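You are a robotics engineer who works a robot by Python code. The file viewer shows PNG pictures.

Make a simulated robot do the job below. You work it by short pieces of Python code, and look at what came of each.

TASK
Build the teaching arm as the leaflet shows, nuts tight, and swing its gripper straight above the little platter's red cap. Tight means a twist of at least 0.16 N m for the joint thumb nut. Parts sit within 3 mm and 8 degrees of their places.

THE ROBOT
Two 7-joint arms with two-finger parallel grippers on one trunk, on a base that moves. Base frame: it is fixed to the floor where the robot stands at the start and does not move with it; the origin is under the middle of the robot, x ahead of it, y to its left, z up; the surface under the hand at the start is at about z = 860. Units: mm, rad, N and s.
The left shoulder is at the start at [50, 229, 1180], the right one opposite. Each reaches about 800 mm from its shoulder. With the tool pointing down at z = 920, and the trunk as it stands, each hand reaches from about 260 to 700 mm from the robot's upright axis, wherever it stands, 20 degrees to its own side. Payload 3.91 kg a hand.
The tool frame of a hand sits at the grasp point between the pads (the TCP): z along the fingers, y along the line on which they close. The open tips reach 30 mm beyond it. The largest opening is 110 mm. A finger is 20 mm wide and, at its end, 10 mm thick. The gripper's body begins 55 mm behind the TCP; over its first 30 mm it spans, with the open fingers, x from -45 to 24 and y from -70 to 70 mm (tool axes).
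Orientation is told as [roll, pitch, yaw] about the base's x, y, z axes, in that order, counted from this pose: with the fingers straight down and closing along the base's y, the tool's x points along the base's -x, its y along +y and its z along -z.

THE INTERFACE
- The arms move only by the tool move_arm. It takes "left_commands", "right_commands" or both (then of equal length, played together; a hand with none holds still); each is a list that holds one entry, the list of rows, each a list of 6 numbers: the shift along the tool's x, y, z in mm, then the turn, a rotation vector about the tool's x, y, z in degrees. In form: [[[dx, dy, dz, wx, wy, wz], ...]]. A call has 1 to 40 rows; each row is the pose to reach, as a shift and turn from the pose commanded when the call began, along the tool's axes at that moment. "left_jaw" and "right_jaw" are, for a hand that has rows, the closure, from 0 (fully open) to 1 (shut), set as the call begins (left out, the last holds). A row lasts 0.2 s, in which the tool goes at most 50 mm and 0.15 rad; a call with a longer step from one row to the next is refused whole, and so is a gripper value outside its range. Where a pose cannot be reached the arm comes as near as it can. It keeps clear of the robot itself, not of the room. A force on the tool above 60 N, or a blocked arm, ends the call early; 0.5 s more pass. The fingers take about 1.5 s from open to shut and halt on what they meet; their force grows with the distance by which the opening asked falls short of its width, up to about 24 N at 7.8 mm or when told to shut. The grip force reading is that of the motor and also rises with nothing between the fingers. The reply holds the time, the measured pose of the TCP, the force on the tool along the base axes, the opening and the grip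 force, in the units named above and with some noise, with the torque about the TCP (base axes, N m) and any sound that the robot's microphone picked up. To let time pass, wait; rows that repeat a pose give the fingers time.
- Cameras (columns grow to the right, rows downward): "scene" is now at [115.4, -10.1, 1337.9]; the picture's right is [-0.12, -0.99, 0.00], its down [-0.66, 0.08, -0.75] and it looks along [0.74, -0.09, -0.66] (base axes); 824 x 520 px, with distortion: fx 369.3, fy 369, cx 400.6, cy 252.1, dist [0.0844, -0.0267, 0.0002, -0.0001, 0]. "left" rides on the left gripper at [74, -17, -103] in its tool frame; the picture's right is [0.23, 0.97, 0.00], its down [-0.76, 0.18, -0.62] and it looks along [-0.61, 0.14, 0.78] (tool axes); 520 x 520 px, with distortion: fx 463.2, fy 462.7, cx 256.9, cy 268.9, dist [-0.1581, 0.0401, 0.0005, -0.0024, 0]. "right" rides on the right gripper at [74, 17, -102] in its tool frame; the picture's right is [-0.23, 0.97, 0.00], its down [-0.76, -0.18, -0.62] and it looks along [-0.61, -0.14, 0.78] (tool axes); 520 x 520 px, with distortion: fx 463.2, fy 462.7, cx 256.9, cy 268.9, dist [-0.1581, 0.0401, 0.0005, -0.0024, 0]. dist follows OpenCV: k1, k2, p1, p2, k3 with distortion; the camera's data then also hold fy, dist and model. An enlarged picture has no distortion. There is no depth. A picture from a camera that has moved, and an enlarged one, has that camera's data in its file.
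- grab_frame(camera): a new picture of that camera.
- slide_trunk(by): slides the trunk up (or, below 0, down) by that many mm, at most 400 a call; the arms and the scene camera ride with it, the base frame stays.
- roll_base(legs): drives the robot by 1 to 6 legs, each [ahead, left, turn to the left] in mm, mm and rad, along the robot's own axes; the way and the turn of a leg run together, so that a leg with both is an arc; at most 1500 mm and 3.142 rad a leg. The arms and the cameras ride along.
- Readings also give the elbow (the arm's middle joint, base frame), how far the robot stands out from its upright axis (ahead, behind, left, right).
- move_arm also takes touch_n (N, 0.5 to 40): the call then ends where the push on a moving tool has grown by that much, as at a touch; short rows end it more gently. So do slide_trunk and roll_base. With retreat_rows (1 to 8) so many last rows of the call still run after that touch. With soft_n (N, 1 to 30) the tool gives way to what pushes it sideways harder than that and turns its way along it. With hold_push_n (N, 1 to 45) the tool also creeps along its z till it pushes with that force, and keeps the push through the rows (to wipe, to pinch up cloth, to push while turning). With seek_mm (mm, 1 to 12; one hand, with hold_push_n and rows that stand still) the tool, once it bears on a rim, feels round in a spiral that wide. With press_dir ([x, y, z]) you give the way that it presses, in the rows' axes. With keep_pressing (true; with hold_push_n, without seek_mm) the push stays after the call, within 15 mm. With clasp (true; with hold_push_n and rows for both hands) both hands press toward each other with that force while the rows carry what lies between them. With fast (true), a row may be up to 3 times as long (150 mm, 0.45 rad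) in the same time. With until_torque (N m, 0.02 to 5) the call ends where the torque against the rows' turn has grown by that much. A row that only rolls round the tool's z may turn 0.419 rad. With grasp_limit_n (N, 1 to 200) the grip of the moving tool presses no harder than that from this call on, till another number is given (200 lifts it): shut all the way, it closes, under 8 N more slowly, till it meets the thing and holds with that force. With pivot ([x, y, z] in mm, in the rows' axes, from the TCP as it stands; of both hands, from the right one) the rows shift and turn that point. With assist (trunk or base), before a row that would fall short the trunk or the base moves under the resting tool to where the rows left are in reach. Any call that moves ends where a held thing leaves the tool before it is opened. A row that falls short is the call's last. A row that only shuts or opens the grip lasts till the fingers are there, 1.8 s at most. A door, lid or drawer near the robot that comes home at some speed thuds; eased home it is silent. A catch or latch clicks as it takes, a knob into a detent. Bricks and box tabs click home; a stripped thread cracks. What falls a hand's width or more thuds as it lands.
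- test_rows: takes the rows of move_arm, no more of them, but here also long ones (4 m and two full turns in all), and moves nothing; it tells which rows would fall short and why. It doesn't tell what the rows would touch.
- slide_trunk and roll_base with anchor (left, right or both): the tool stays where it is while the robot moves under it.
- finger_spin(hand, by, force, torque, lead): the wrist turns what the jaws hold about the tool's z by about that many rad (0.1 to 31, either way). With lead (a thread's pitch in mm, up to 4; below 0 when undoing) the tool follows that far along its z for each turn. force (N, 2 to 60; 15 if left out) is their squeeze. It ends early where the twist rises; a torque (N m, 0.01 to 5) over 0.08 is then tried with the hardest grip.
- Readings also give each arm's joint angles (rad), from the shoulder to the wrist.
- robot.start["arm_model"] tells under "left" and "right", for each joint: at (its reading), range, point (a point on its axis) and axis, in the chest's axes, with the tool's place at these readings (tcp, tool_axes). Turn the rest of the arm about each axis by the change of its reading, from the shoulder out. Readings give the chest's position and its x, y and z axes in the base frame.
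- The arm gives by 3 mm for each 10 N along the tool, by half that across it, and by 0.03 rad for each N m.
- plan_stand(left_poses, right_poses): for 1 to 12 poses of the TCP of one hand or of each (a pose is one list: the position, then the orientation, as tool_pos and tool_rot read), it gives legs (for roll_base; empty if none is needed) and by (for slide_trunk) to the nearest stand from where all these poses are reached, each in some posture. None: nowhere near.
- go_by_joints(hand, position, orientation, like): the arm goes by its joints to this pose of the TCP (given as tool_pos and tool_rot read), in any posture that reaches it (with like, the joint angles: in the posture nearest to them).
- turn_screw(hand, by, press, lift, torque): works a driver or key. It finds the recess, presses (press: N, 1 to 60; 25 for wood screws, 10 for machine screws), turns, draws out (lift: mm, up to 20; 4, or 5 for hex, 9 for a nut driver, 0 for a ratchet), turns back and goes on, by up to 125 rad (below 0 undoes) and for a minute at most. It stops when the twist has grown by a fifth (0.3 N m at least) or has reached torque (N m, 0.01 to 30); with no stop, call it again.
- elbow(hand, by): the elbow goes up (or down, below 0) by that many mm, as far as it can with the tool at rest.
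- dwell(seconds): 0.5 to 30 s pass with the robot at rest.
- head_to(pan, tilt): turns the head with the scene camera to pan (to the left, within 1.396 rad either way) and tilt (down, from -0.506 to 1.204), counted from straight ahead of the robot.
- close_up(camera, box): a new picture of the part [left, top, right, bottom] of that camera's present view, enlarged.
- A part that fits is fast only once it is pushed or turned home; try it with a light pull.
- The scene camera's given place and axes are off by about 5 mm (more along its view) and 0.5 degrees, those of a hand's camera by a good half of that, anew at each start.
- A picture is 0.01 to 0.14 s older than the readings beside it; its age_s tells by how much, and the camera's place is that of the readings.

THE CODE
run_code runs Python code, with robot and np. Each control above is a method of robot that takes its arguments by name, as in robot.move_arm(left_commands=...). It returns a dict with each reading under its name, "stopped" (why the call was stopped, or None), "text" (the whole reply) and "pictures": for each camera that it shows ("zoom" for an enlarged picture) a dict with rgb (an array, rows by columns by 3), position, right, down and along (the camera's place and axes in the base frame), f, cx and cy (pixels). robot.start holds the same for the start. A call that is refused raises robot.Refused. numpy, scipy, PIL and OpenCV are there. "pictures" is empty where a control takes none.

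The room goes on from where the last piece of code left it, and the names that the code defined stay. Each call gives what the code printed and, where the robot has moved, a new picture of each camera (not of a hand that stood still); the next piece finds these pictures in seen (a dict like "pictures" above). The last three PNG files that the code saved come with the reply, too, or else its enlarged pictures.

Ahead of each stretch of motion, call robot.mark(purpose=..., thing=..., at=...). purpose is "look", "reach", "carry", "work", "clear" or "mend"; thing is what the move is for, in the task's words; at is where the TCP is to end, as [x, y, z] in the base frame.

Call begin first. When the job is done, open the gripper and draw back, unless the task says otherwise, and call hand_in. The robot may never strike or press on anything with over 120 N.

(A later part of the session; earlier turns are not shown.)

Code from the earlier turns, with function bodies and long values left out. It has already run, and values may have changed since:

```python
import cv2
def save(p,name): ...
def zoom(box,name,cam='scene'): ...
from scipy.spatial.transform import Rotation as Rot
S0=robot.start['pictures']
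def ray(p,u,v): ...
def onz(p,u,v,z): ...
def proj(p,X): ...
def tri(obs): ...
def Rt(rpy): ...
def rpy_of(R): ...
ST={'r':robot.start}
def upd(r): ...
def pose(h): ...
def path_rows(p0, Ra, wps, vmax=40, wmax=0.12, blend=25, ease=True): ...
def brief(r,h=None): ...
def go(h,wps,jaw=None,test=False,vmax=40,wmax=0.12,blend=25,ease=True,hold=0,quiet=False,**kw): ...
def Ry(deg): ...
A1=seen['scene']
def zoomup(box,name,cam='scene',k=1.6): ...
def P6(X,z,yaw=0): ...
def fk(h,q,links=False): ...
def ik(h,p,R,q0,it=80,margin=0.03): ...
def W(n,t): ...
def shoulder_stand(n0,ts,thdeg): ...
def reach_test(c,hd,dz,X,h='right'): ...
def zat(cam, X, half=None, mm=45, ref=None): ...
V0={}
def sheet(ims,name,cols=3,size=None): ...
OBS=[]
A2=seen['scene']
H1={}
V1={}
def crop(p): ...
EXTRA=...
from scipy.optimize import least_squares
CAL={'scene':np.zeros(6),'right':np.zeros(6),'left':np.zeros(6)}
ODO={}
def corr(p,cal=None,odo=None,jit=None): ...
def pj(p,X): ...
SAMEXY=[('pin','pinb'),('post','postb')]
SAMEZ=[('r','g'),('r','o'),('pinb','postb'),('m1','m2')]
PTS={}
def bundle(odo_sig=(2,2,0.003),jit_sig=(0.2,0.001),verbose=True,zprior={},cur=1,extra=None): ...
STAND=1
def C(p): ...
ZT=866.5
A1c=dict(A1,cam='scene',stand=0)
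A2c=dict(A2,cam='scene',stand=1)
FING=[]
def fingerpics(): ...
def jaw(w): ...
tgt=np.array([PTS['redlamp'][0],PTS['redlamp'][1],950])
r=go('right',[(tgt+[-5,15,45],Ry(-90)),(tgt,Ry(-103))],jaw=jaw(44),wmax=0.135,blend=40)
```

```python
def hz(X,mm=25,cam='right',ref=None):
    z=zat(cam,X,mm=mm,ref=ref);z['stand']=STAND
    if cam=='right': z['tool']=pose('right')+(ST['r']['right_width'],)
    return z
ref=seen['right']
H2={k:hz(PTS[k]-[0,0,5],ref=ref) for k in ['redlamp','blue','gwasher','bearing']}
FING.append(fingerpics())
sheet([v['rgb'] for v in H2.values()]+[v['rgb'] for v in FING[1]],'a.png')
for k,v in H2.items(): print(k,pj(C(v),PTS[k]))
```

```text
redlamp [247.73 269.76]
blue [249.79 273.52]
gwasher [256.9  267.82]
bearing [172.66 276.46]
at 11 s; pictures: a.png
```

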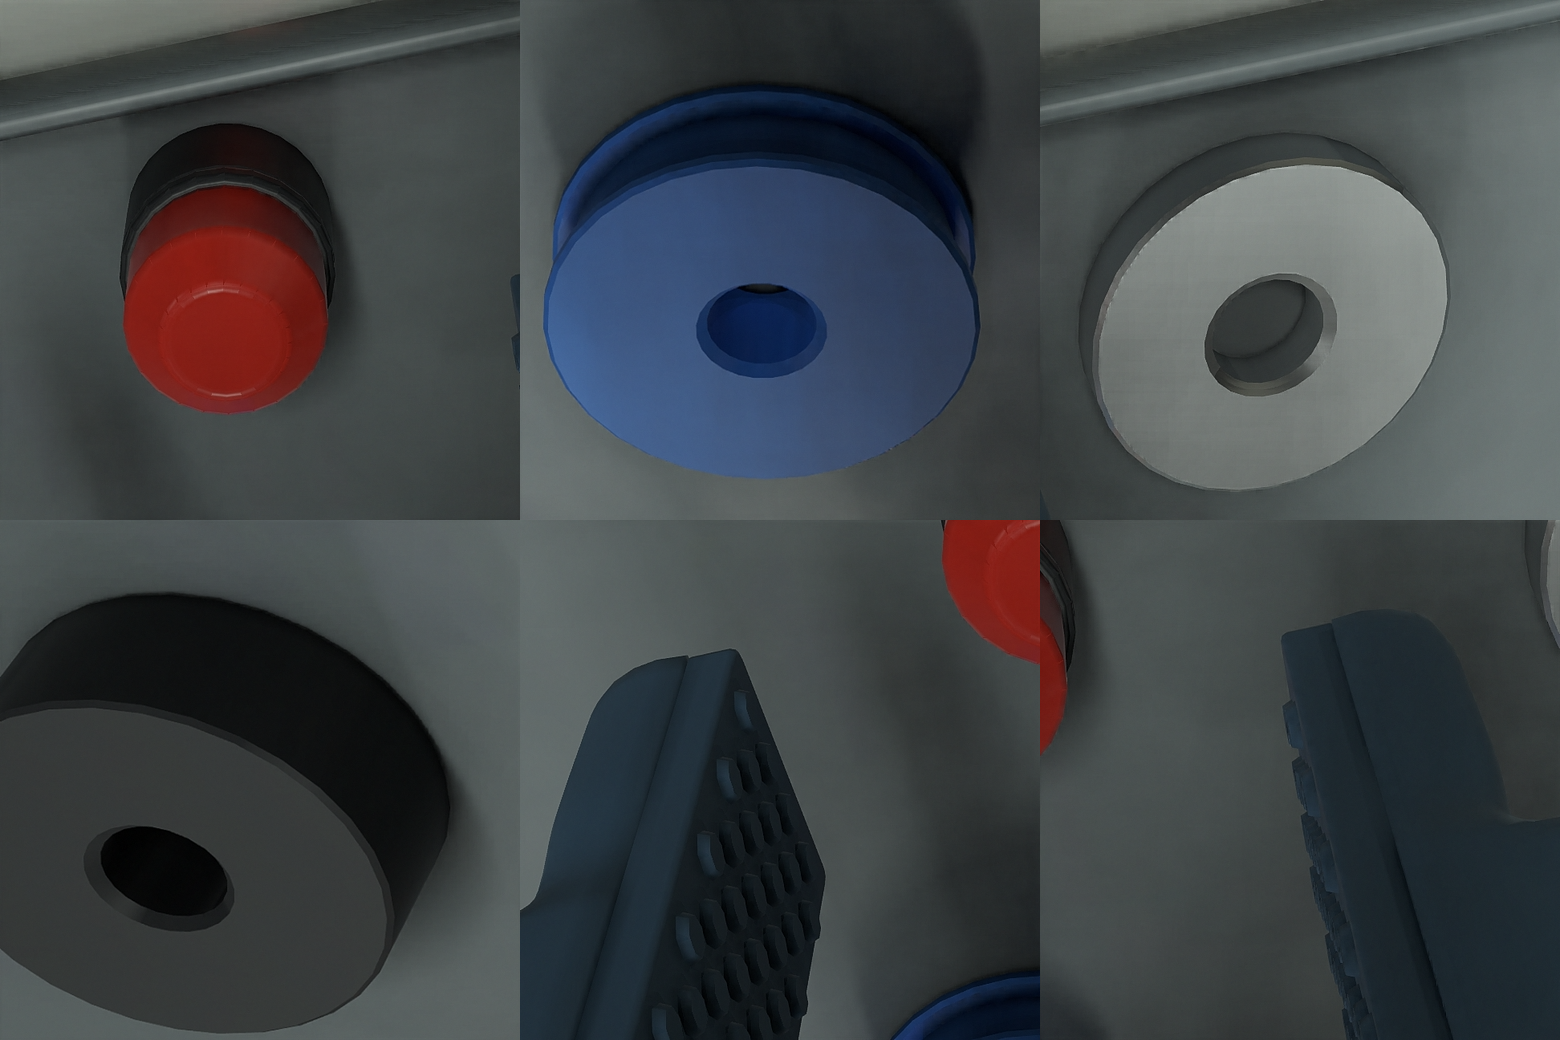

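```python
for k,(u,v) in dict(redlamp=(226,340),blue=(242,329),gwasher=(231,334),bearing=(159,359)).items(): OBS.append((k,H2[k],u,v))
OBS.append(('bearing',)+EXTRA['bearing'])
def cam_in_tool(p):
    p0,Ra=p['tool'][:2];Rc=np.array([p['right'],p['down'],p['along']]).T
    return Ra.T@(p['position']-p0),Ra.T@Rc
for z in (FING[0][0],FING[1][0]):
    t,Rc=cam_in_tool(z);print(t,np.round(Rc.T,4).tolist())
def toolcam(p,cal=None):
    t,Rc=cam_in_tool(p);q=dict(p);q.update(position=t,right=Rc[:,0],down=Rc[:,1],along=Rc[:,2],stand=None);return corr(q,cal)
FO=[('near',FING[1][0],-1,217,130),('far',FING[1][0],-1,306,355),('seam',FING[1][0],-1,167,136),('near',FING[0][0],-1,222,145),('far',FING[0][0],-1,334,350),('seam',FING[0][0],-1,177,151),
('near',FING[1][1],1,242,114),('seam',FING[1][1],1,292,100),('near',FING[0][1],1,258,119),('seam',FING[0][1],1,310,107),('far',FING[0][1],1,258,362)]
# triangulate finger features in the (uncorrected) tool frame using the jaw travel as baseline
for n in('near','far','seam'):
  for sg in(-1,1):
    ob=[]
    for m,p,s_,u,v in FO:
        if m==n and s_==sg:
            q=toolcam(p,np.zeros(6));q['position']=q['position']-[0,sg*p['tool'][2]/2,0];ob.append((q,u,v))
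    if len(ob)>1:print(n,sg,tri(ob))
s=bundle()
```

```text
[  73.18   17.88 -104.02] [[-0.2279, 0.9737, -0.0003], [-0.7609, -0.1783, -0.6239], [-0.6076, -0.142, 0.7815]]
[  72.96   17.57 -103.6 ] [[-0.2279, 0.9737, 0.0016], [-0.7619, -0.1774, -0.623], [-0.6064, -0.1432, 0.7823]]
near -1 (array([ 8.09, -1.16, 26.6 ]), [0.15, 0.15])
near 1 (array([10.6 ,  0.72, 22.84]), [0.03, 0.03])
far -1 (array([-10.98,  -0.77,  26.  ]), [0.29, 0.29])
seam -1 (array([ 8.4 , -4.65, 26.62]), [0.17, 0.17])
seam 1 (array([10.99,  3.93, 22.34]), [0.05, 0.05])
cost 14.254322441738719 rms px 0.6300409168894177
scene [-6.7  -0.88 -0.55] [-0.43  0.18  0.3 ] [1.11 1.73 1.81] [0.11 0.12 0.11]
right [ 0.13 -0.78 -1.52] [-0.33 -0.2   0.26] [0.75 1.38 1.8 ] [0.14 0.13 0.13]
odo {0: (array([1.83, 0.07]), np.float64(0.021316018952358184))}
bearing [572.92  25.74 886.83] [0.62 0.51 2.28]
blue [673.24 -34.14 882.9 ] [0.59 0.64 2.33]
g [651.74 439.58 887.67] [0.81 0.91 2.47]
gwasher [775.72  12.12 879.21] [0.69 0.69 2.46]
m1 [ 470.99 -140.77  916.38] [1.15 0.81 2.55]
m2 [ 608.28 -371.5   916.38] [1.76 1.45 2.55]
o [776.99 226.85 887.68] [0.95 0.68 2.47]
oarm [ 602.51 -104.12  890.24] [1.27 0.73 2.58]
oarmA [552.89 -70.23 901.33] [1.05 0.7  2.5 ]
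pin [652.41 274.68 918.69] [0.63 0.52 2.44]
pinb [652.34 274.77 877.31] [0.63 0.53 2.51]
platter [ 491.04 -315.23  888.18] [1.82 1.46 3.05]
post [ 755.03  401.95 1012.04] [0.91 0.95 2.37]
postb [755.01 401.98 877.34] [0.9  0.94 2.51]
r [650.36 379.51 887.67] [0.72 0.75 2.47]
redlamp [712.07  37.29 898.4 ] [0.57 0.52 2.33]
yarmA [ 609.23 -296.22  886.65] [2.34 1.47 3.07]
('right', np.float64(301.9), np.float64(-164.5), np.float64(1222.0)) [ 0.06 -0.03  0.03] [-0.03 -0.04 -0.  ]
('right', np.float64(513.8), np.float64(268.2), np.float64(1222.5)) [-0.06 -0.01 -0.  ] [0.01 0.02 0.  ]
('right', np.float64(750.7), np.float64(106.9), np.float64(1053.6)) [-0.    0.02 -0.02] [ 0.01 -0.   -0.02]
('scene', np.float64(115.4), np.float64(-10.1), np.float64(1339.8)) [-0.05  0.03  0.03] [-0.    0.03 -0.  ]
('scene', np.float64(283.4), np.float64(194.0), np.float64(1333.3)) [ 0.05 -0.01 -0.03] [ 0.01 -0.02 -0.01]
at 11 s; pictures: none, as the robot has not moved
```

```python
CT=[cam_in_tool(z) for z in (FING[0][0],FING[1][0])]
for pz,st in ((S0['right'],robot.start),):
    q=dict(pz,tool=(np.array(st['right_tool_pos']),Rt(st['right_tool_rot']),0));CT.append(cam_in_tool(q));print(CT[-1][0])
T_CT=np.mean([c[0] for c in CT],0);R_CT=Rot.from_matrix(np.array([c[1] for c in CT])).mean().as_matrix();print(T_CT)
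def toolcam(p,cal=None):
    q=dict(p);q.update(position=T_CT,right=R_CT[:,0],down=R_CT[:,1],along=R_CT[:,2],stand=None,cam='right');return corr(q,cal)
def tcp_from_cam(p):
    Rc=np.array([p['right'],p['down'],p['along']]).T;U,_,Vt=np.linalg.svd(Rc);Ra=U@Vt@R_CT.T
    return p['position']-Ra@T_CT,Ra
def fres(cal,f):
    a,b,a2,b2,sh=f;R=[]
    for n,p,sg,u,v in FO:
        w=p['tool'][2];q=toolcam(p,cal);o=sh if w<100 else 0
        X={'near':[a,sg*(w/2+b)+o,30],'far':[-a,sg*(w/2+b)+o,30],'seam':[a2,sg*(w/2+b2)+o,30]}[n]
        R+=list((pj(q,X)-[u,v])/3)
    return R+[sh/0.7]
FP=np.array([10,1,10,4,0.])
def fextra(cal,X):
    c=cal['right'];r0=np.array(fres(c,FP));return r0-FJ@(FJp@r0)
def fsetup():
    global FJ,FJp,FP
    s=least_squares(lambda f:fres(CAL['right'],f),FP);FP=s.x;FJ=s.jac;FJp=np.linalg.pinv(FJ);print('finger',FP,np.round(s.fun,1))
fsetup();s=bundle(extra=fextra,verbose=False);fsetup();s=bundle(extra=fextra)
```

```text
[  73.28   17.87 -103.79]
[  73.14   17.77 -103.8 ]
finger [ 9.26  2.16  7.53  6.05 -0.31] [ -4.4  -8.8  -6.2 -12.8  -2.2   0.1   2.3  -9.1  -0.1 -13.8   5.3  -1.4   0.8  -9.4   4.3  -1.2  -3.5  -7.5  -2.1   0.   -3.4 -12.8  -0.4]
finger [9.66 0.84 9.9  4.24 0.  ] [-0.4 -0.4 -0.4  0.3  0.1  0.1 -0.1  0.1  0.4 -0.5  0.3  0.3  0.1  0.   0.5 -0.2 -0.1  0.5 -0.3 -0.4 -0.2  0.2  0. ]
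cost 18.70394150174596 rms px 0.6496682523535557
scene [-7.05  2.5   3.7 ] [-0.5   0.24  0.35] [0.93 1.09 0.91] [0.11 0.09 0.08]
right [-0.08 -3.81  3.32] [-0.27 -0.22  0.32] [0.34 0.31 0.5 ] [0.12 0.11 0.07]
odo {0: (array([1.33, 0.26]), np.float64(0.03655107284063538))}
bearing [572.75  25.69 881.17] [0.59 0.43 0.76]
blue [672.85 -34.28 877.19] [0.39 0.56 0.86]
g [652.16 439.37 881.85] [0.69 0.73 1.13]
gwasher [775.29  11.81 873.47] [0.39 0.59 1.09]
m1 [ 470.85 -140.73  910.59] [1.02 0.71 1.42]
m2 [ 607.68 -371.42  910.59] [1.57 1.37 1.43]
o [776.94 226.45 881.87] [0.87 0.5  1.13]
oarm [ 602.29 -104.18  884.42] [1.23 0.65 1.43]
oarmA [552.77 -70.25 895.51] [1.01 0.61 1.3 ]
pin [652.7  274.5  912.83] [0.58 0.41 1.06]
pinb [652.62 274.59 871.41] [0.58 0.43 1.16]
platter [ 490.62 -315.12  882.44] [1.63 1.43 2.23]
post [ 755.38  401.55 1006.17] [0.84 0.68 0.97]
postb [755.34 401.61 871.43] [0.83 0.68 1.16]
r [650.71 379.31 881.85] [0.65 0.6  1.12]
redlamp [711.69  37.06 892.75] [0.32 0.45 0.85]
yarmA [ 608.58 -296.12  881.  ] [2.2  1.38 2.24]
('right', np.float64(301.9), np.float64(-164.5), np.float64(1222.0)) [ 0.06 -0.02  0.05] [-0.02 -0.05 -0.  ]
('right', np.float64(513.8), np.float64(268.2), np.float64(1222.5)) [-0.07 -0.03 -0.01] [-0.    0.03 -0.01]
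('right', np.float64(750.7), np.float64(106.9), np.float64(1053.6)) [ 0.01  0.03 -0.03] [ 0.01 -0.01 -0.01]
('scene', np.float64(115.4), np.float64(-10.1), np.float64(1339.8)) [-0.05  0.02  0.01] [-0.    0.03 -0.  ]
('scene', np.float64(283.4), np.float64(194.0), np.float64(1333.3)) [ 0.04 -0.   -0.03] [ 0.01 -0.02 -0.01]
at 11 s; pictures: none, as the robot has not moved
```

```python
from scipy.ndimage import map_coordinates, gaussian_filter
def ring_pts(q,c,r,arc='full',n=72,ax=None):
    c=np.array(c,float);d=q['position']-c;a0=np.arctan2(d[1],d[0])
    lim={'full':(-180,180),'near':(-70,70),'far':(110,250)}.get(arc,arc) if isinstance(arc,str) else arc
    a=a0+np.radians(np.linspace(lim[0],lim[1],max(6,int(n*(lim[1]-lim[0])/360)),endpoint=False))
    return a
def fit_rings(p,x0,model,wins=(14,6,3),q=None,sigma=1.2,mask=None,prior=None):
    # model(x)-> list of (centre, radius, arc)
    q=C(p) if q is None else q
    im=np.sqrt(p['rgb'].astype(float)+4);im=np.stack([gaussian_filter(im[...,k],sigma) for k in range(3)],-1)
    x=np.array(x0,float);H,Wd=im.shape[:2]
    for w in wins:
        E=[]
        for i,(c,r,arc) in enumerate(model(x)):
            a=ring_pts(q,c,r,arc)
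            P=lambda a,r=r:pj(q,np.array(c)+r*np.stack([np.cos(a),np.sin(a),0*a],1))
            uv=P(a);t=P(a+0.01)-uv;nrm=np.stack([t[:,1],-t[:,0]],1);nrm/=np.linalg.norm(nrm,axis=1)[:,None]
            s=np.arange(-w-1,w+1.01,0.5);S=uv[:,None,:]+nrm[:,None,:]*s[None,:,None]
            val=np.stack([map_coordinates(im[...,k],[S[...,1],S[...,0]],order=1,mode='nearest') for k in range(3)],-1)
            g=np.linalg.norm(val[:,2:]-val[:,:-2],axis=-1)*np.exp(-0.5*(s[1:-1]/(1.2*w))**2)
            j=g.argmax(1)
            for m in range(len(a)):
                e=S[m,j[m]+1]
                if 3<e[0]<Wd-3 and 3<e[1]<H-3 and g[m,j[m]]>0.04 and (mask is None or mask(e)): E.append((i,a[m],e[0],e[1],nrm[m,0],nrm[m,1]))
        E=np.array(E)
        def res(x):
            R=[]
            for i,(c,r,arc) in enumerate(model(x)):
                e=E[E[:,0]==i]
                uv=pj(q,np.array(c)+r*np.stack([np.cos(e[:,1]),np.sin(e[:,1]),0*e[:,1]],1))
                R.append(((uv-e[:,2:4])*e[:,4:6]).sum(1))
            if prior is not None:R.append(np.array(prior(x)))
            return np.concatenate(R)
        s_=least_squares(res,x,loss='cauchy',f_scale=max(1,w/4));x=s_.x
    ov=draw(p,model(x),q,E)
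    return x,float(np.median(abs(s_.fun))),ov
def draw(p,rings,q=None,E=None,col=(0,255,0),ov=None,gain=True):
    q=C(p) if q is None else q
    if ov is None: ov=np.ascontiguousarray((255*(p['rgb']/255.)**0.7).astype(np.uint8))
    for c,r,arc in rings:
        a=ring_pts(q,c,r,arc,n=60);uv=pj(q,np.array(c)+r*np.stack([np.cos(a),np.sin(a),0*a],1))
        for u,v in uv:
            if abs(u)<3000 and abs(v)<3000: cv2.circle(ov,(int(round(u*16)),int(round(v*16))),18,col,-1,cv2.LINE_AA,4)
    return ov
ovs=[]
for k,r0,h0 in [('blue',21,14),('gwasher',16.5,9),('bearing',20,17)]:
    X=PTS[k]
    m=lambda x:[([x[0],x[1],X[2]-0.6],x[2],'far'),([x[0],x[1],X[2]],x[3],'full'),([x[0],x[1],x[4]],x[2],'near')]
    x,e,ov=fit_rings(H2[k],[X[0],X[1],r0,6.3,864],m,wins=(20,10,4));print(k,x,e);ovs.append(ov)
X=PTS['redlamp']
m=lambda x:[([X[0],X[1],X[2]],x[0],'full'),([X[0],X[1],x[1]],x[2],(60,300)),([X[0],X[1],x[3]],x[4],(-80,80))]
x,e,ov=fit_rings(H2['redlamp'],[5.5,888.5,9,864,10],m,wins=(20,10,4));print(x,e);ovs.append(ov)
sheet(ovs,'a.png',cols=2)
```

```text
blue [672.61 -34.66  20.93   6.21 866.69] 0.3800916296169117
gwasher [775.14  11.6   16.78   6.23 865.64] 0.254967469370582
bearing [573.69  26.04  20.78   5.3  867.55] 0.32781490306158695
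[  5.9  889.12  10.04 866.24  10.85] 1.1656652883992278
at 11 s; pictures: a.png
```

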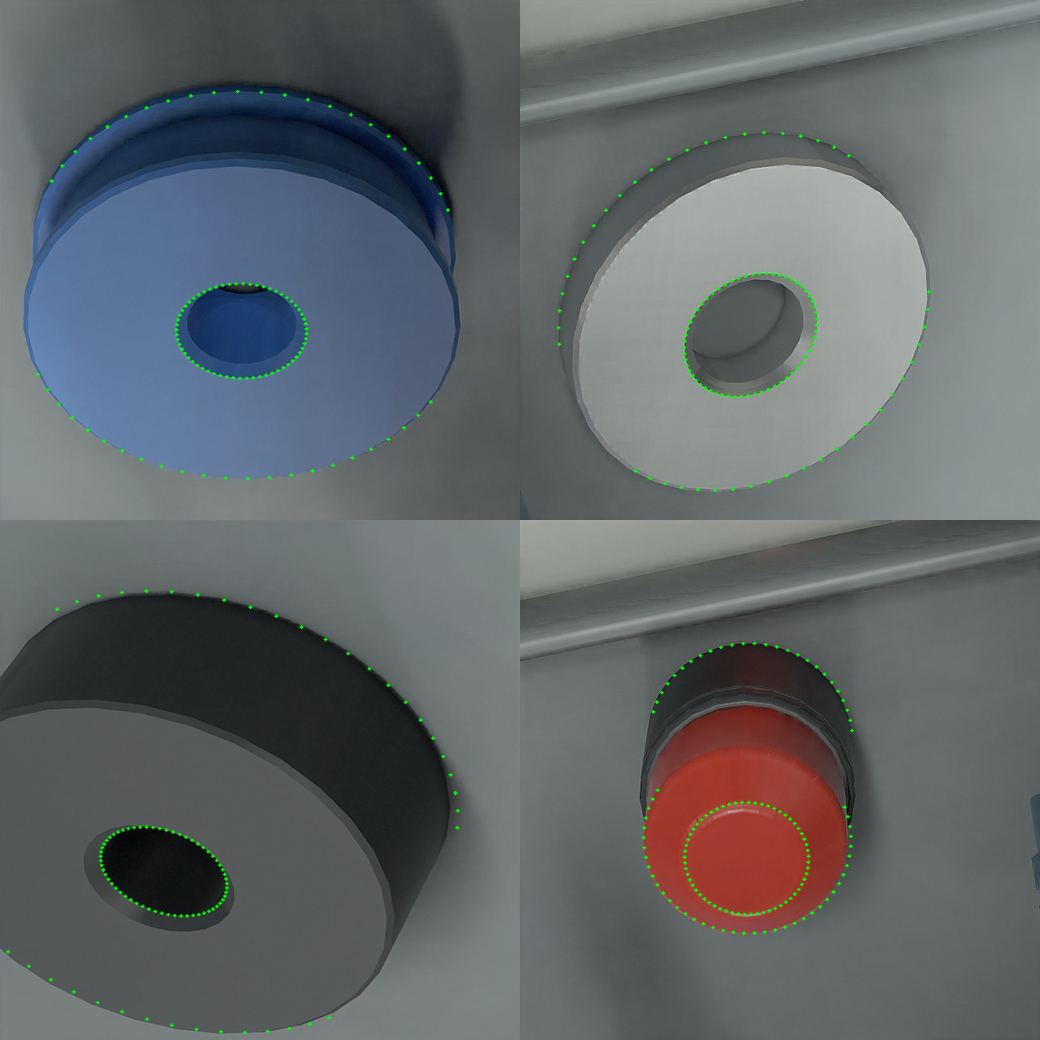

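```python
ZT=865.2;ZP=871.4
def upd(r):
    if 'right_tool_pos' in r:
        ST['r']=r
        pic=r.get('pictures',{}).get('right')
        if pic is None: pic=robot.grab_frame(camera='right')['pictures']['right']
        pic['cam']='right';pic['stand']=STAND;ST['pic']=pic
    return r
def pose(h):
    r=ST['r']
    if h=='right' and 'pic' in ST: return tcp_from_cam(ST['pic'])
    return np.array(r[h+'_tool_pos'],float),Rt(r[h+'_tool_rot'])
def brief(r,h='right'):
    p,R=pose('right')
    print(f"t {r['time']} pos",p,'rpy°',np.degrees(rpy_of(R)),'F',r['right_force'],'T',r['right_wrist_torque'],'w',r['right_width'],'g',r['right_grasp_force'])
    if r.get('stopped'): print('STOPPED',r['stopped'])
    known=('time','left_','right_','left joints','right joints','trunk travel','robot x','stands out','chest ','head pan')
    for l in r['text'].split('\n'):
        if l and not l.startswith(known): print('  >',l)
def hz(X,mm=25,cam='right',ref=None):
    if cam=='right': ref=C(ST['pic'])
    z=zat(cam,X,mm=mm,ref=ref if ref is not None else C(dict(robot.grab_frame(camera=cam)['pictures'][cam],cam=cam,stand=STAND)));z['stand']=STAND
    if cam=='right': z['tool']=pose('right')+(ST['r']['right_width'],)
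    return z
ZERO=[0.]*6
def grip(j=1.0,**kw):
    r=upd(robot.move_arm(right_commands=[[ZERO]],right_jaw=float(j),**kw));brief(r);return r
upd(ST['r']);print(pose('right')[0])
X=PTS['redlamp'];tgt=np.array([X[0],X[1],ZT+33])
robot.mark(purpose='reach',thing='red lamp',at=tgt.tolist())
r=go('right',[(tgt+[0,0,28],Ry(-103)),(tgt,Ry(-103))],vmax=20)
print(list(r['pictures']))
r=grip()
g=hz([X[0],X[1],880],mm=28);save(g,'a.png')
```

```text
[716.32  39.92 949.81]
t 12.2 pos [712.52  36.96 897.29] rpy° [   0.3     0.17 -102.92] F [-1.2, -0.7, -0.4] T [-0.01, -0.01, 0.03] w 43.9 g 0.0
[]
t 13.2 pos [712.46  36.96 897.48] rpy° [   0.33    0.17 -102.93] F [0.4, -0.3, 0.2] T [0.01, 0.01, 0.0] w 21.1 g 24.2
at 13 s; pictures: scene, right, a.png
```

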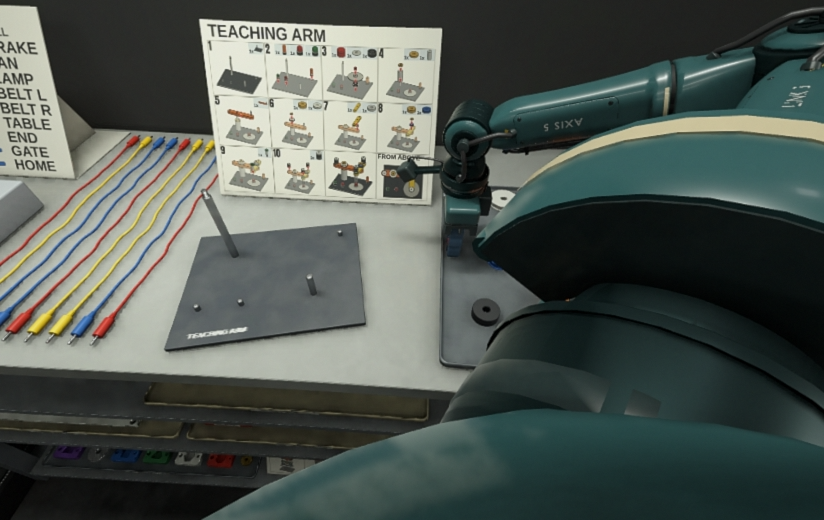

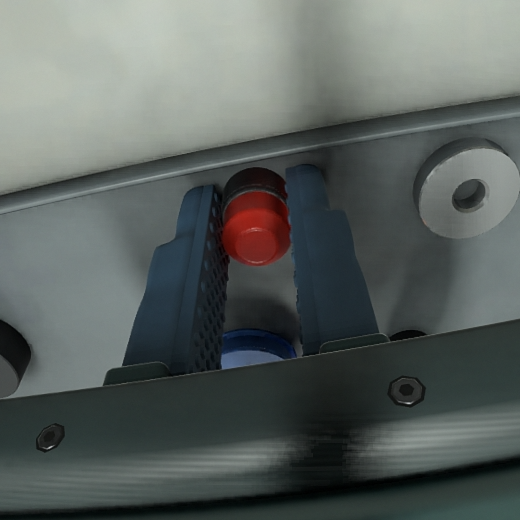

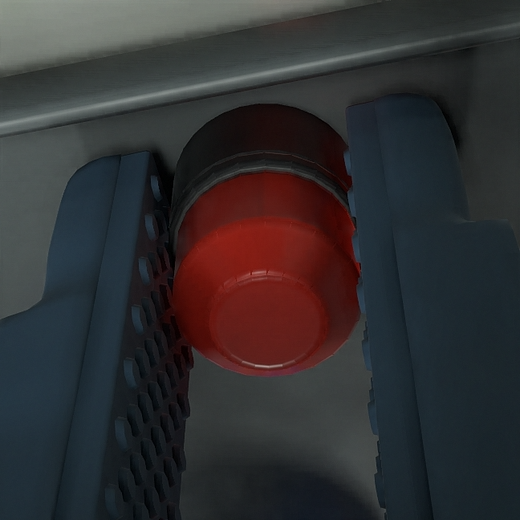

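```python
def lampm(zb,h=27.8): return lambda x:[([x[0],x[1],zb+h],5.9,'full'),([x[0],x[1],zb+h-3.6],10.0,(130,230)),([x[0],x[1],zb+0.8],10.9,(-50,50))]
x,e,ov=fit_rings(g,[712.3,37],lampm(ZT),wins=(12,6,3));print(x,e)
p0,Ra=pose('right');HELD=Ra.T@(np.array([x[0],x[1],ZT])-p0);HAX=Ra.T@np.array([0,0,1.]);print('held',HELD,HAX)
def tcp_for(B,R): return np.array(B,float)-R@HELD
S=PTS['r'];R1=Ry(-15)
hov=tcp_for(S+[0,0,36],R1)
robot.mark(purpose='carry',thing='red lamp',at=tcp_for([S[0],S[1],ZP],R1).tolist())
r=go('right',[(p0+[0,0,65],Ra),([hov[0]+5,hov[1]-45,972],Ry(-22)),(hov,R1)],wmax=0.135,blend=40)
zs={k:hz(PTS[k],mm=20) for k in ('r','g')};zs['held']=hz(pose('right')[0]+pose('right')[1]@(HELD-[0,0,14]),mm=25)
sheet([ov]+[v['rgb'] for v in zs.values()],'a.png',cols=2)
for k in('r','g'):print(k,pj(C(zs[k]),PTS[k]))
```

```text
[712.94  38.25] 0.9953791871588726
held [ 1.26 -0.   32.28] [ 0.    0.01 -1.  ]
t 17.0 pos [652.44 376.47 949.28] rpy° [ -0.25  -0.16 -15.11] F [0.0, 0.1, -1.0] T [-0.04, 0.01, -0.01] w 21.2 g 24.3
r [259.   265.05]
g [249.61 270.96]
at 17 s; pictures: scene, right, a.png
```

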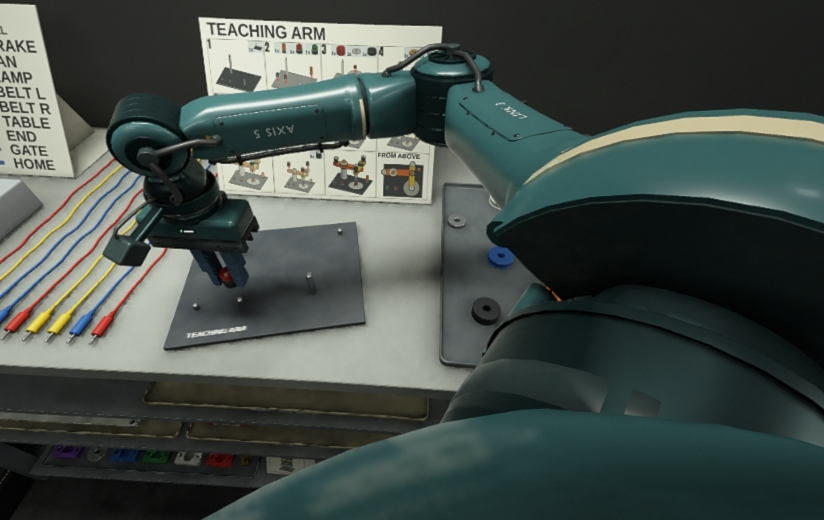

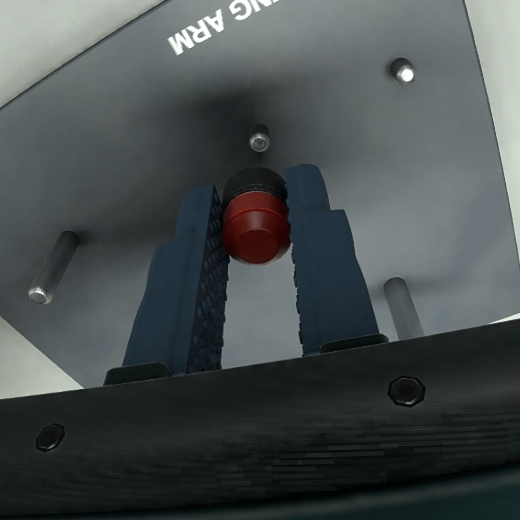

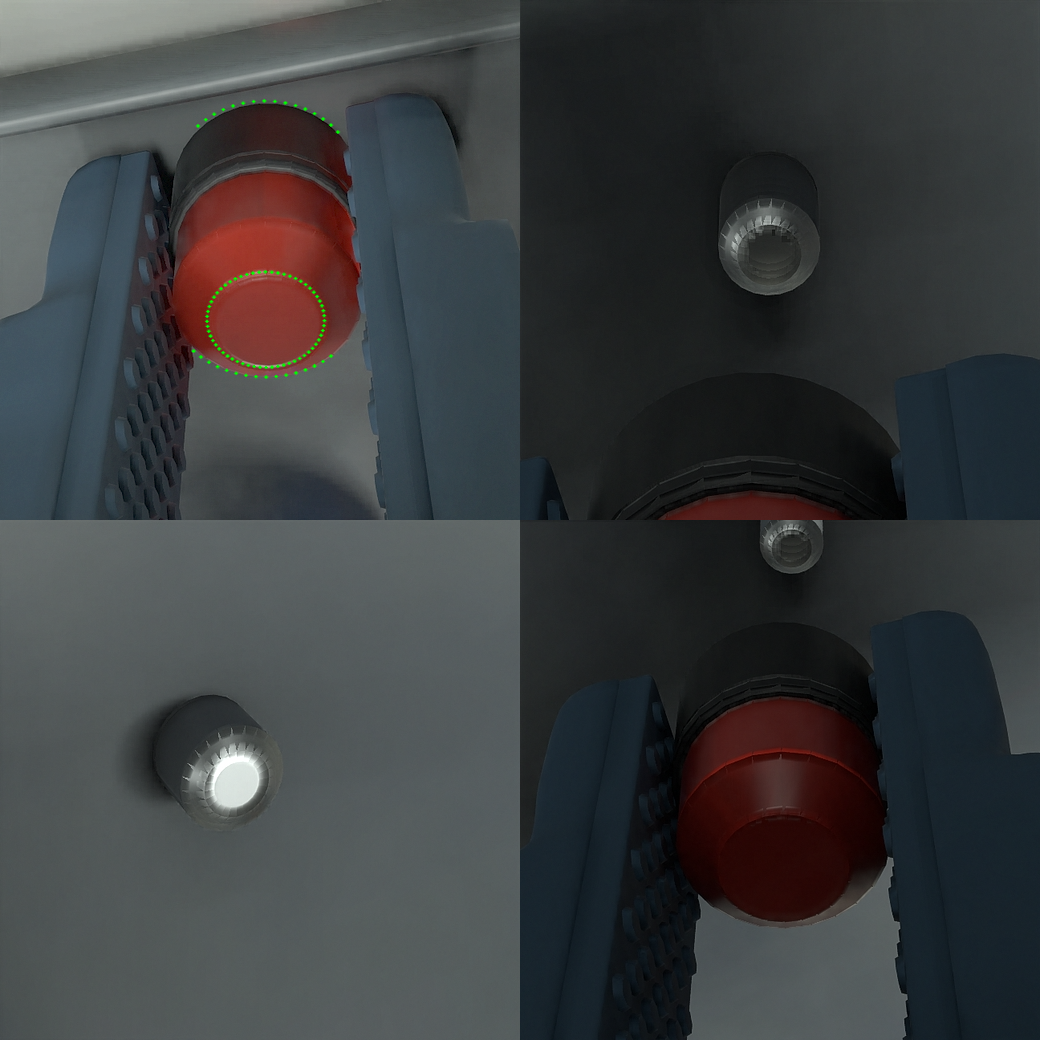

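```python
print(tcp_from_cam(zs['r'])[0],tcp_from_cam(zs['held'])[0],tcp_from_cam(seen['right'])[0],ST['r']['right_tool_pos'],hov)
OBS.append(('r',zs['r'],250,257));OBS.append(('g',zs['g'],237,262))
zp=hz(PTS['pin']-[0,0,20],mm=30);zb=hz(PTS['postb'],mm=20)
def studfit(p,X,rt,rs,h,wins=(12,6,3)):
    m=lambda x:[([x[0],x[1],X[2]],rt,'full'),([x[0],x[1],X[2]-(rs-rt)],rs,(100,260)),([x[0],x[1],X[2]-h],rs,(-75,75))]
    return fit_rings(p,X[:2],m,wins=wins)
x1,e1,o1=studfit(zs['r'],PTS['r'],2.1,4,10.4);x2,e2,o2=studfit(zs['g'],PTS['g'],2.1,4,10.4);x3,e3,o3=studfit(zp,PTS['pin'],3.1,5,41.4,wins=(20,8,3))
print(x1,e1,x2,e2,x3,e3)
sheet([o1,o2,o3,draw(zb,[(PTS['postb'],6,'full')])],'a.png',cols=2)
```

```text
[652.44 376.47 949.28] [652.44 376.47 949.28] [652.44 376.47 949.28] [652.7, 376.9, 948.0] [651.93 378.98 950.14]
[649.74 378.97] 1.2940248737642648 [651.03 438.61] 0.9915792008460769 [651.82 274.83] 1.2161358623714946
at 17 s; pictures: a.png
```

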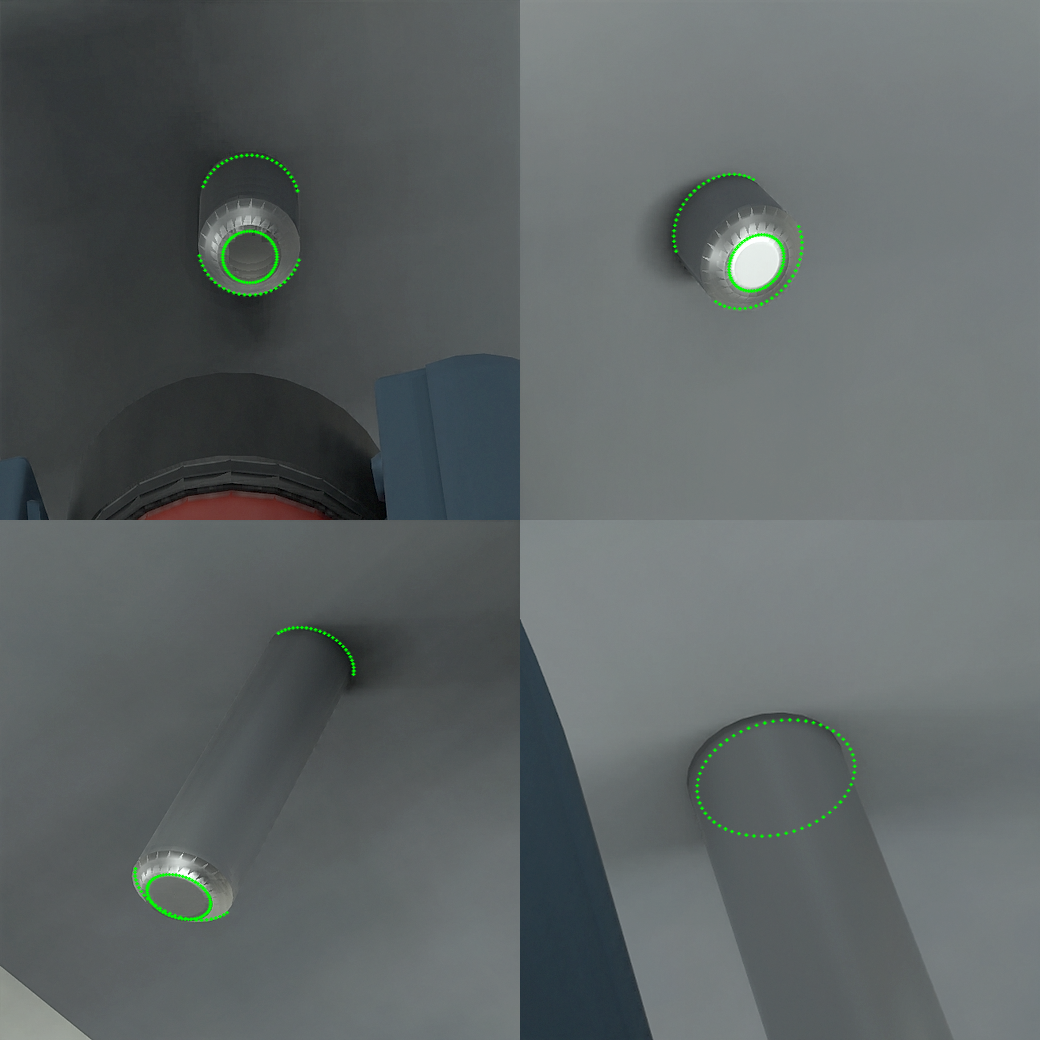

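```python
def addobs(n,p,X): 
    u,v=pj(C(p),X);OBS.append((n,p,float(u),float(v)))
addobs('pin',zp,[*x3,PTS['pin'][2]]);OBS.append(('postb',zb,251,253))
def held_base():
    p,R=pose('right');return p+R@HELD
def rows_to(tgt,R,n,hold=0):
    p0,Ra=pose('right');d=Ra.T@(np.array(tgt)-p0);w=Rot.from_matrix(Ra.T@R).as_rotvec(degrees=True)
    rows=[[float(v) for v in np.r_[d,w]*(i+1)/n] for i in range(n)]
    return rows+[rows[-1]]*hold
def press(S,R,F,n=10,**kw):
    p0,Ra=pose('right');b=held_base()
    t=tcp_for([S[0],S[1],b[2]],R)
    r=upd(robot.move_arm(right_commands=[rows_to(t,R,1,hold=n-1)],hold_push_n=F,**kw));brief(r);print('base of part',held_base());return r
S=np.array([649.8,379.0,881.85])
r=go('right',[(tcp_for(S+[0,0,14],R1),R1),(tcp_for(S+[0,0,2],R1),R1)],vmax=15);print(held_base())
robot.mark(purpose='work',thing='red lamp',at=tcp_for([S[0],S[1],ZP],R1).tolist())
r=press(S,R1,18)
g=hz(held_base()+[0,0,14],mm=28);sc_=hz(held_base()+[0,0,10],mm=30,cam='scene')
sheet([draw(g,lampm(held_base()[2])(held_base())),crop(sc_)],'a.png')
```

```text
t 18.3 pos [650.31 380.   916.03] rpy° [  0.14  -0.06 -15.01] F [-0.5, 0.5, -0.5] T [0.02, -0.02, 0.02] w 21.2 g 24.4
[649.14 380.39 883.75]
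t 20.5 pos [649.4  379.54 899.73] rpy° [  0.22   0.24 -15.05] F [-0.8, -2.8, 16.3] T [-0.03, 0.0, -0.05] w 20.9 g 23.5
  > heard: snap
base of part [648.08 380.02 867.45]
at 21 s; pictures: scene, right, a.png
```

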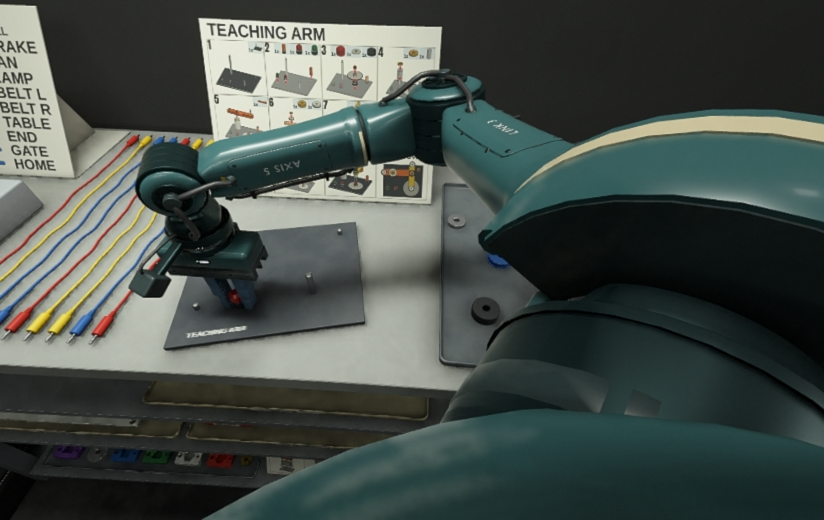

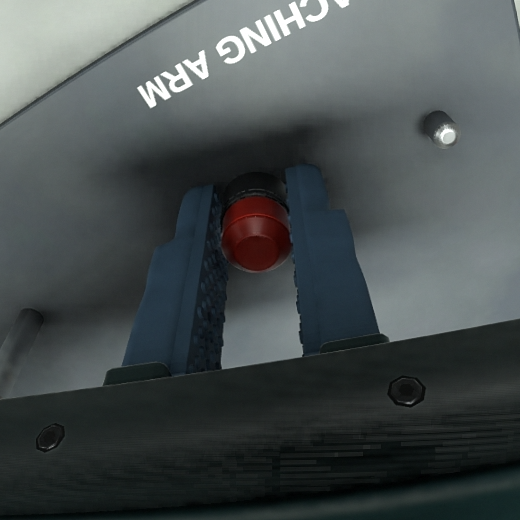

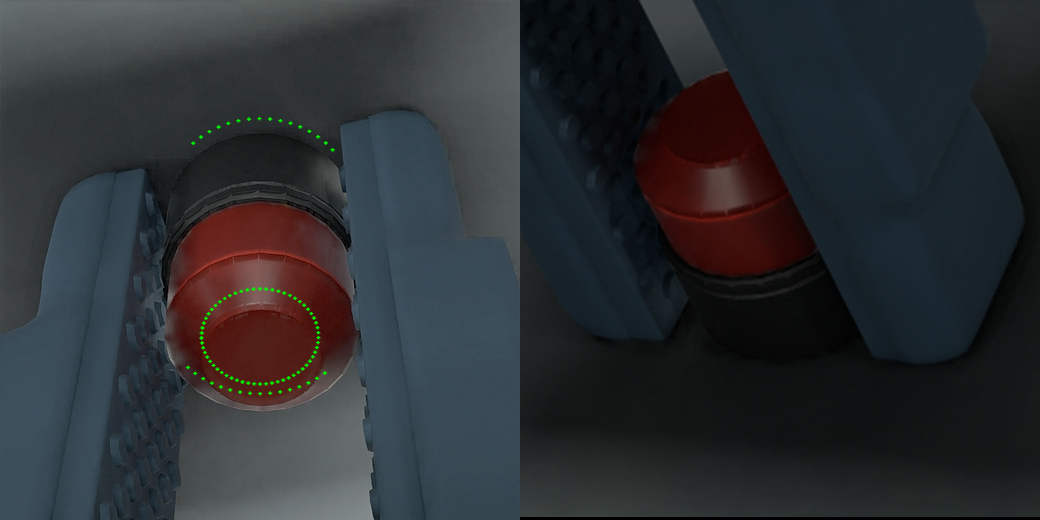

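```python
print(tri([(C(g),261,357),(C(sc_),712-520+152,121)]))
m=lambda x:lampm(x[2])(x)
x,e,ov=fit_rings(g,[649.8,379.5,870.5],m,wins=(14,6,3));print(x,e)
for z in (869,870,871.4):
    x,e,o_=fit_rings(g,[649.8,379.5],lampm(z),wins=(14,6,3));print(z,x,e)
zg=hz(PTS['g'],mm=20)
x2,e2,o2=studfit(zg,PTS['g'],2.0,4,10.4,wins=(25,8,3));print('g',x2,e2)
sheet([ov,o2],'a.png')
def up_rows(dzs):
    p0,Ra=pose('right');return [[float(v) for v in Ra.T@np.array([0,0,dz])]+[0.,0.,0.] for dz in dzs]
robot.mark(purpose='work',thing='red lamp',at=pose('right')[0].tolist())
r=upd(robot.move_arm(right_commands=[up_rows([3,5,6.2,6.2,6.2])]));brief(r)
```

```text
(array([648.46, 380.13, 899.27]), [0.65, 0.65])
[648.14 380.19 871.13] 0.5295491462387498
869 [649.32 379.5 ] 1.0142051880976863
870 [648.74 379.86] 1.241483933609576
871.4 [647.99 380.28] 0.49998924677344475
g [649.52 439.26] 0.760401614213216
t 21.6 pos [649.39 379.54 899.69] rpy° [  0.14   0.29 -15.03] F [-1.2, 0.9, 3.9] T [0.05, -0.03, 0.0] w 20.6 g 24.1
at 22 s; pictures: scene, a.png
```

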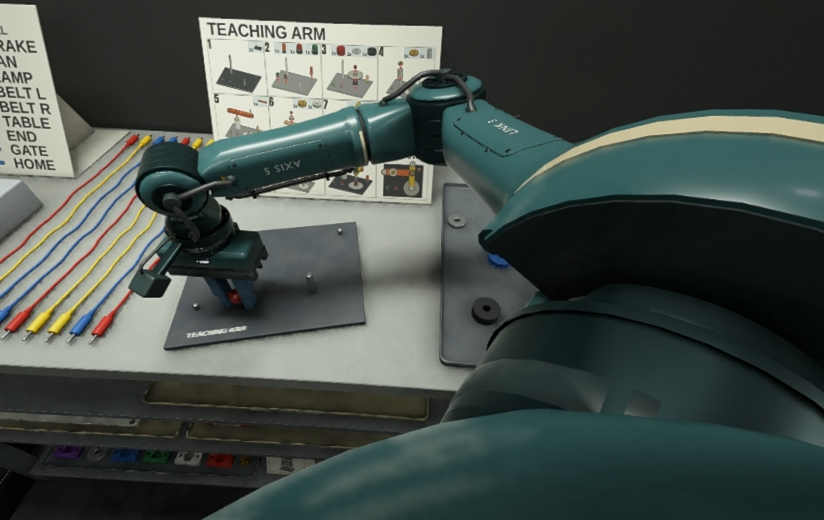

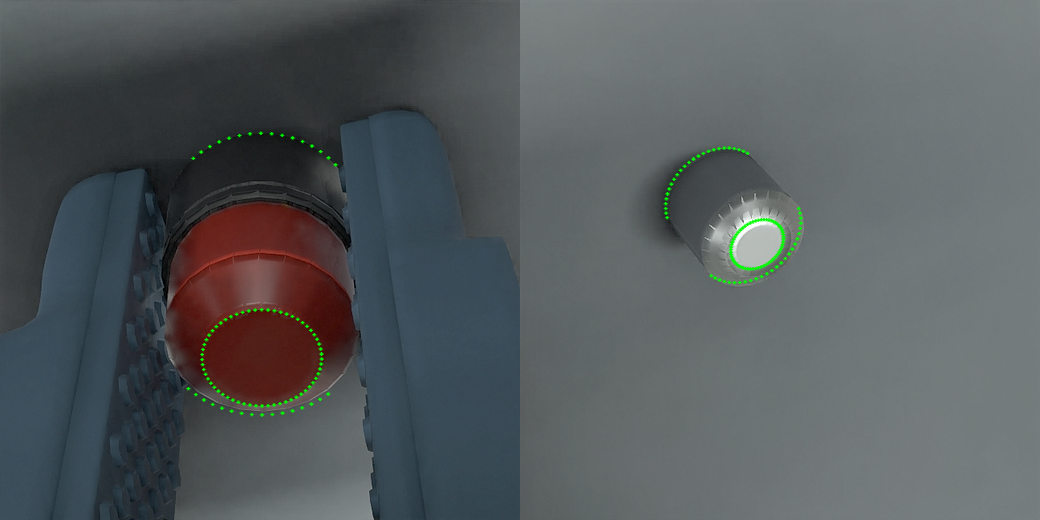

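```python
addobs('g',zg,[*x2,PTS['g'][2]])
r=upd(robot.move_arm(right_commands=[up_rows([2.5,4.5,4.5,4.5])]));brief(r)
zg2=hz(PTS['g'],mm=20);x2b,e2,o2=studfit(zg2,PTS['g'],2.0,4,10.4,wins=(25,8,3));print('g',x2b,e2)
g2=hz([648.1,380.1,885],mm=28);x,e,ov=fit_rings(g2,[648.1,380.1,871],lambda x:lampm(x[2])(x),wins=(14,6,3));print(x,e)
s=bundle(extra=fextra)
sheet([ov,o2],'a.png')
```

```text
t 22.8 pos [651.51 378.94 903.93] rpy° [ -0.14   0.4  -15.1 ] F [0.5, 0.2, 0.5] T [0.0, 0.01, 0.01] w 20.6 g 24.6
  > heard: pop
g [651.84 438.71] 0.7627012567220792
[653.57 376.96 861.86] 1.0849247036981482
cost 28.360512689833655 rms px 0.7938114773473918
scene [-6.49  3.39  3.57] [-0.51  0.19  0.28] [0.9  1.07 0.7 ] [0.1  0.09 0.07]
right [-0.12 -3.23  3.6 ] [-0.03 -0.2   0.26] [0.29 0.26 0.49] [0.09 0.09 0.06]
odo {0: (array([ 1.37, -0.46]), np.float64(0.032087052116581964))}
bearing [572.12  25.3  880.16] [0.49 0.37 0.6 ]
blue [672.61 -34.75 875.99] [0.36 0.47 0.64]
g [650.87 439.14 880.89] [0.39 0.27 0.65]
gwasher [775.43  11.42 872.06] [0.37 0.5  0.79]
m1 [ 470.65 -141.48  909.64] [1.   0.56 1.35]
m2 [ 607.62 -372.12  909.64] [1.56 1.24 1.35]
o [776.14 226.37 880.89] [0.61 0.37 0.64]
oarm [ 601.97 -104.76  883.38] [1.22 0.53 1.32]
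oarmA [552.43 -70.85 894.54] [1.   0.49 1.19]
pin [652.07 274.36 911.64] [0.33 0.24 0.55]
pinb [651.99 274.44 870.06] [0.36 0.24 0.67]
platter [ 490.66 -316.16  881.27] [1.6  1.3  2.15]
post [ 754.73  401.76 1004.99] [0.52 0.35 0.62]
postb [754.69 401.83 870.07] [0.5  0.32 0.67]
r [649.67 379.14 880.88] [0.36 0.24 0.64]
redlamp [711.4   36.71 891.61] [0.29 0.37 0.63]
yarmA [ 608.15 -296.66  880.27] [2.21 1.31 2.22]
('right', np.float64(301.9), np.float64(-164.5), np.float64(1222.0)) [ 0.06 -0.05  0.07] [-0.05 -0.09 -0.  ]
('right', np.float64(513.8), np.float64(268.2), np.float64(1222.5)) [-0.19 -0.   -0.04] [0.01 0.07 0.02]
('right', np.float64(583.7), np.float64(415.2), np.float64(1003.9)) [ 0.37 -0.17  0.13] [-0.02 -0.07 -0.02]
('right', np.float64(586.3), np.float64(413.2), np.float64(1052.8)) [-0.14  0.16 -0.08] [0.03 0.06 0.01]
('right', np.float64(750.7), np.float64(106.9), np.float64(1053.6)) [-0.02  0.05 -0.06] [0.02 0.01 0.01]
('scene', np.float64(115.4), np.float64(-10.1), np.float64(1339.8)) [-0.04  0.05  0.03] [0.01 0.02 0.01]
('scene', np.float64(283.4), np.float64(194.0), np.float64(1333.3)) [ 0.04 -0.03 -0.04] [-0.01 -0.01 -0.01]
at 23 s; pictures: scene, right, a.png
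```

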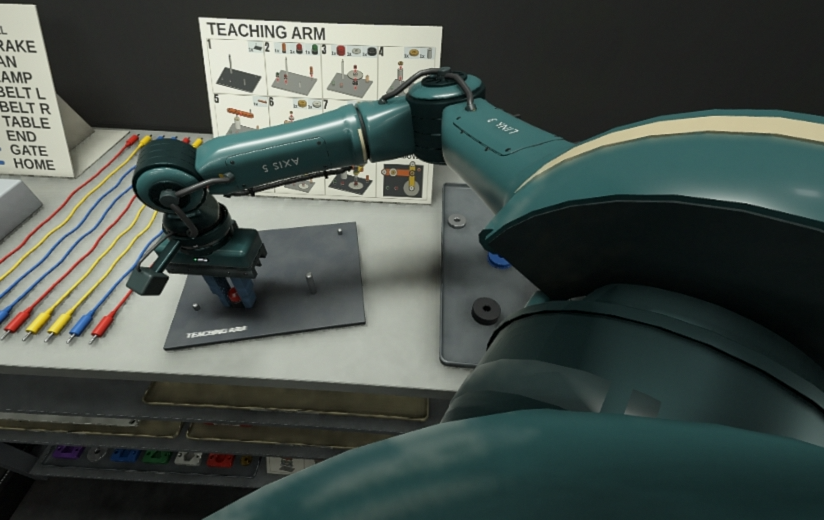

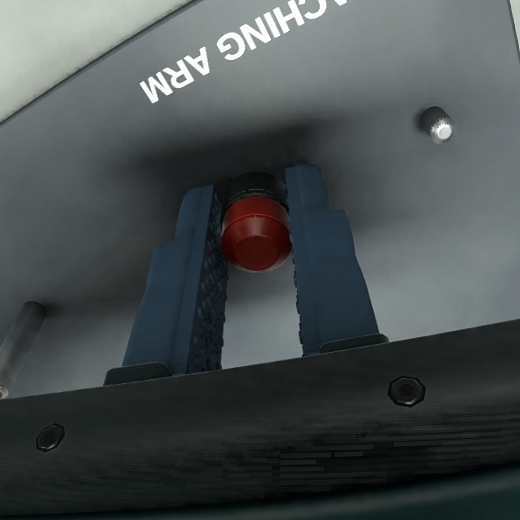

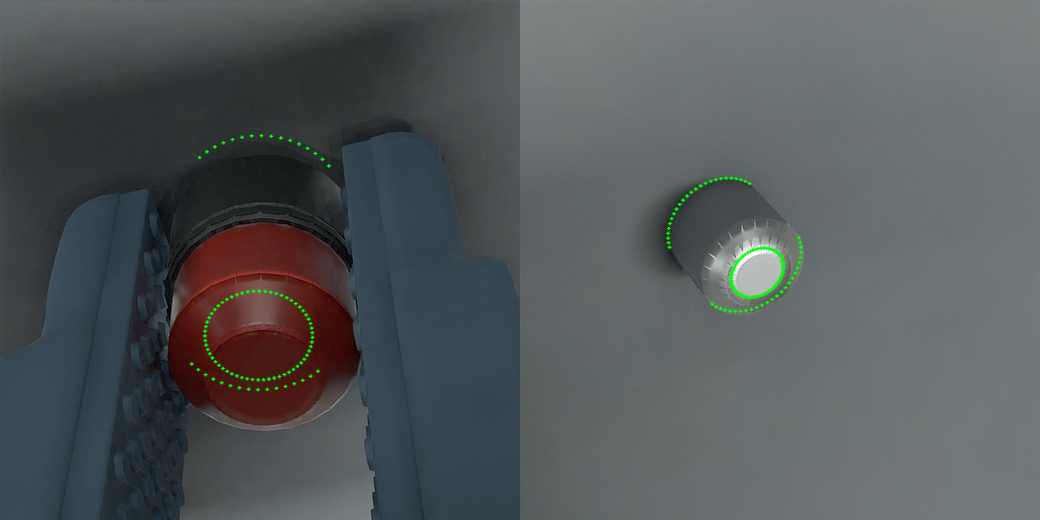

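```python
sa={k:hz(PTS[k],mm=40,cam='scene') for k in('o','pin','g')}
sl=hz([650,379.5,880],mm=30,cam='scene')
def mark(p,X,ov=None,col=(0,255,0)):
    if ov is None: ov=np.ascontiguousarray((255*(p['rgb']/255.)**0.7).astype(np.uint8))
    for x in np.atleast_2d(X):
        u,v=pj(C(p),x);cv2.drawMarker(ov,(int(round(u)),int(round(v))),col,cv2.MARKER_CROSS,12,1)
    return ov
sheet([mark(sa[k],PTS[k])[:,152:672] for k in sa]+[mark(sc_,[649.7,379.1,870.1+27.8])[:,152:672],mark(sl,[649.7,379.1,870.1+27.8])[:,152:672]],'a.png')
print(sa['o']['position'],V1['o']['position'],sc_['position'],ST['r']['chest position'],ST['r']['robot x, y, heading'])
```

```text
[ 283.6  194.1 1330.9] [ 283.4  194.  1333.3] [ 282.   193.3 1331. ] [180.0, 187.4, 1180.3] [178.6, 185.6, 0.739]
at 23 s; pictures: a.png
```

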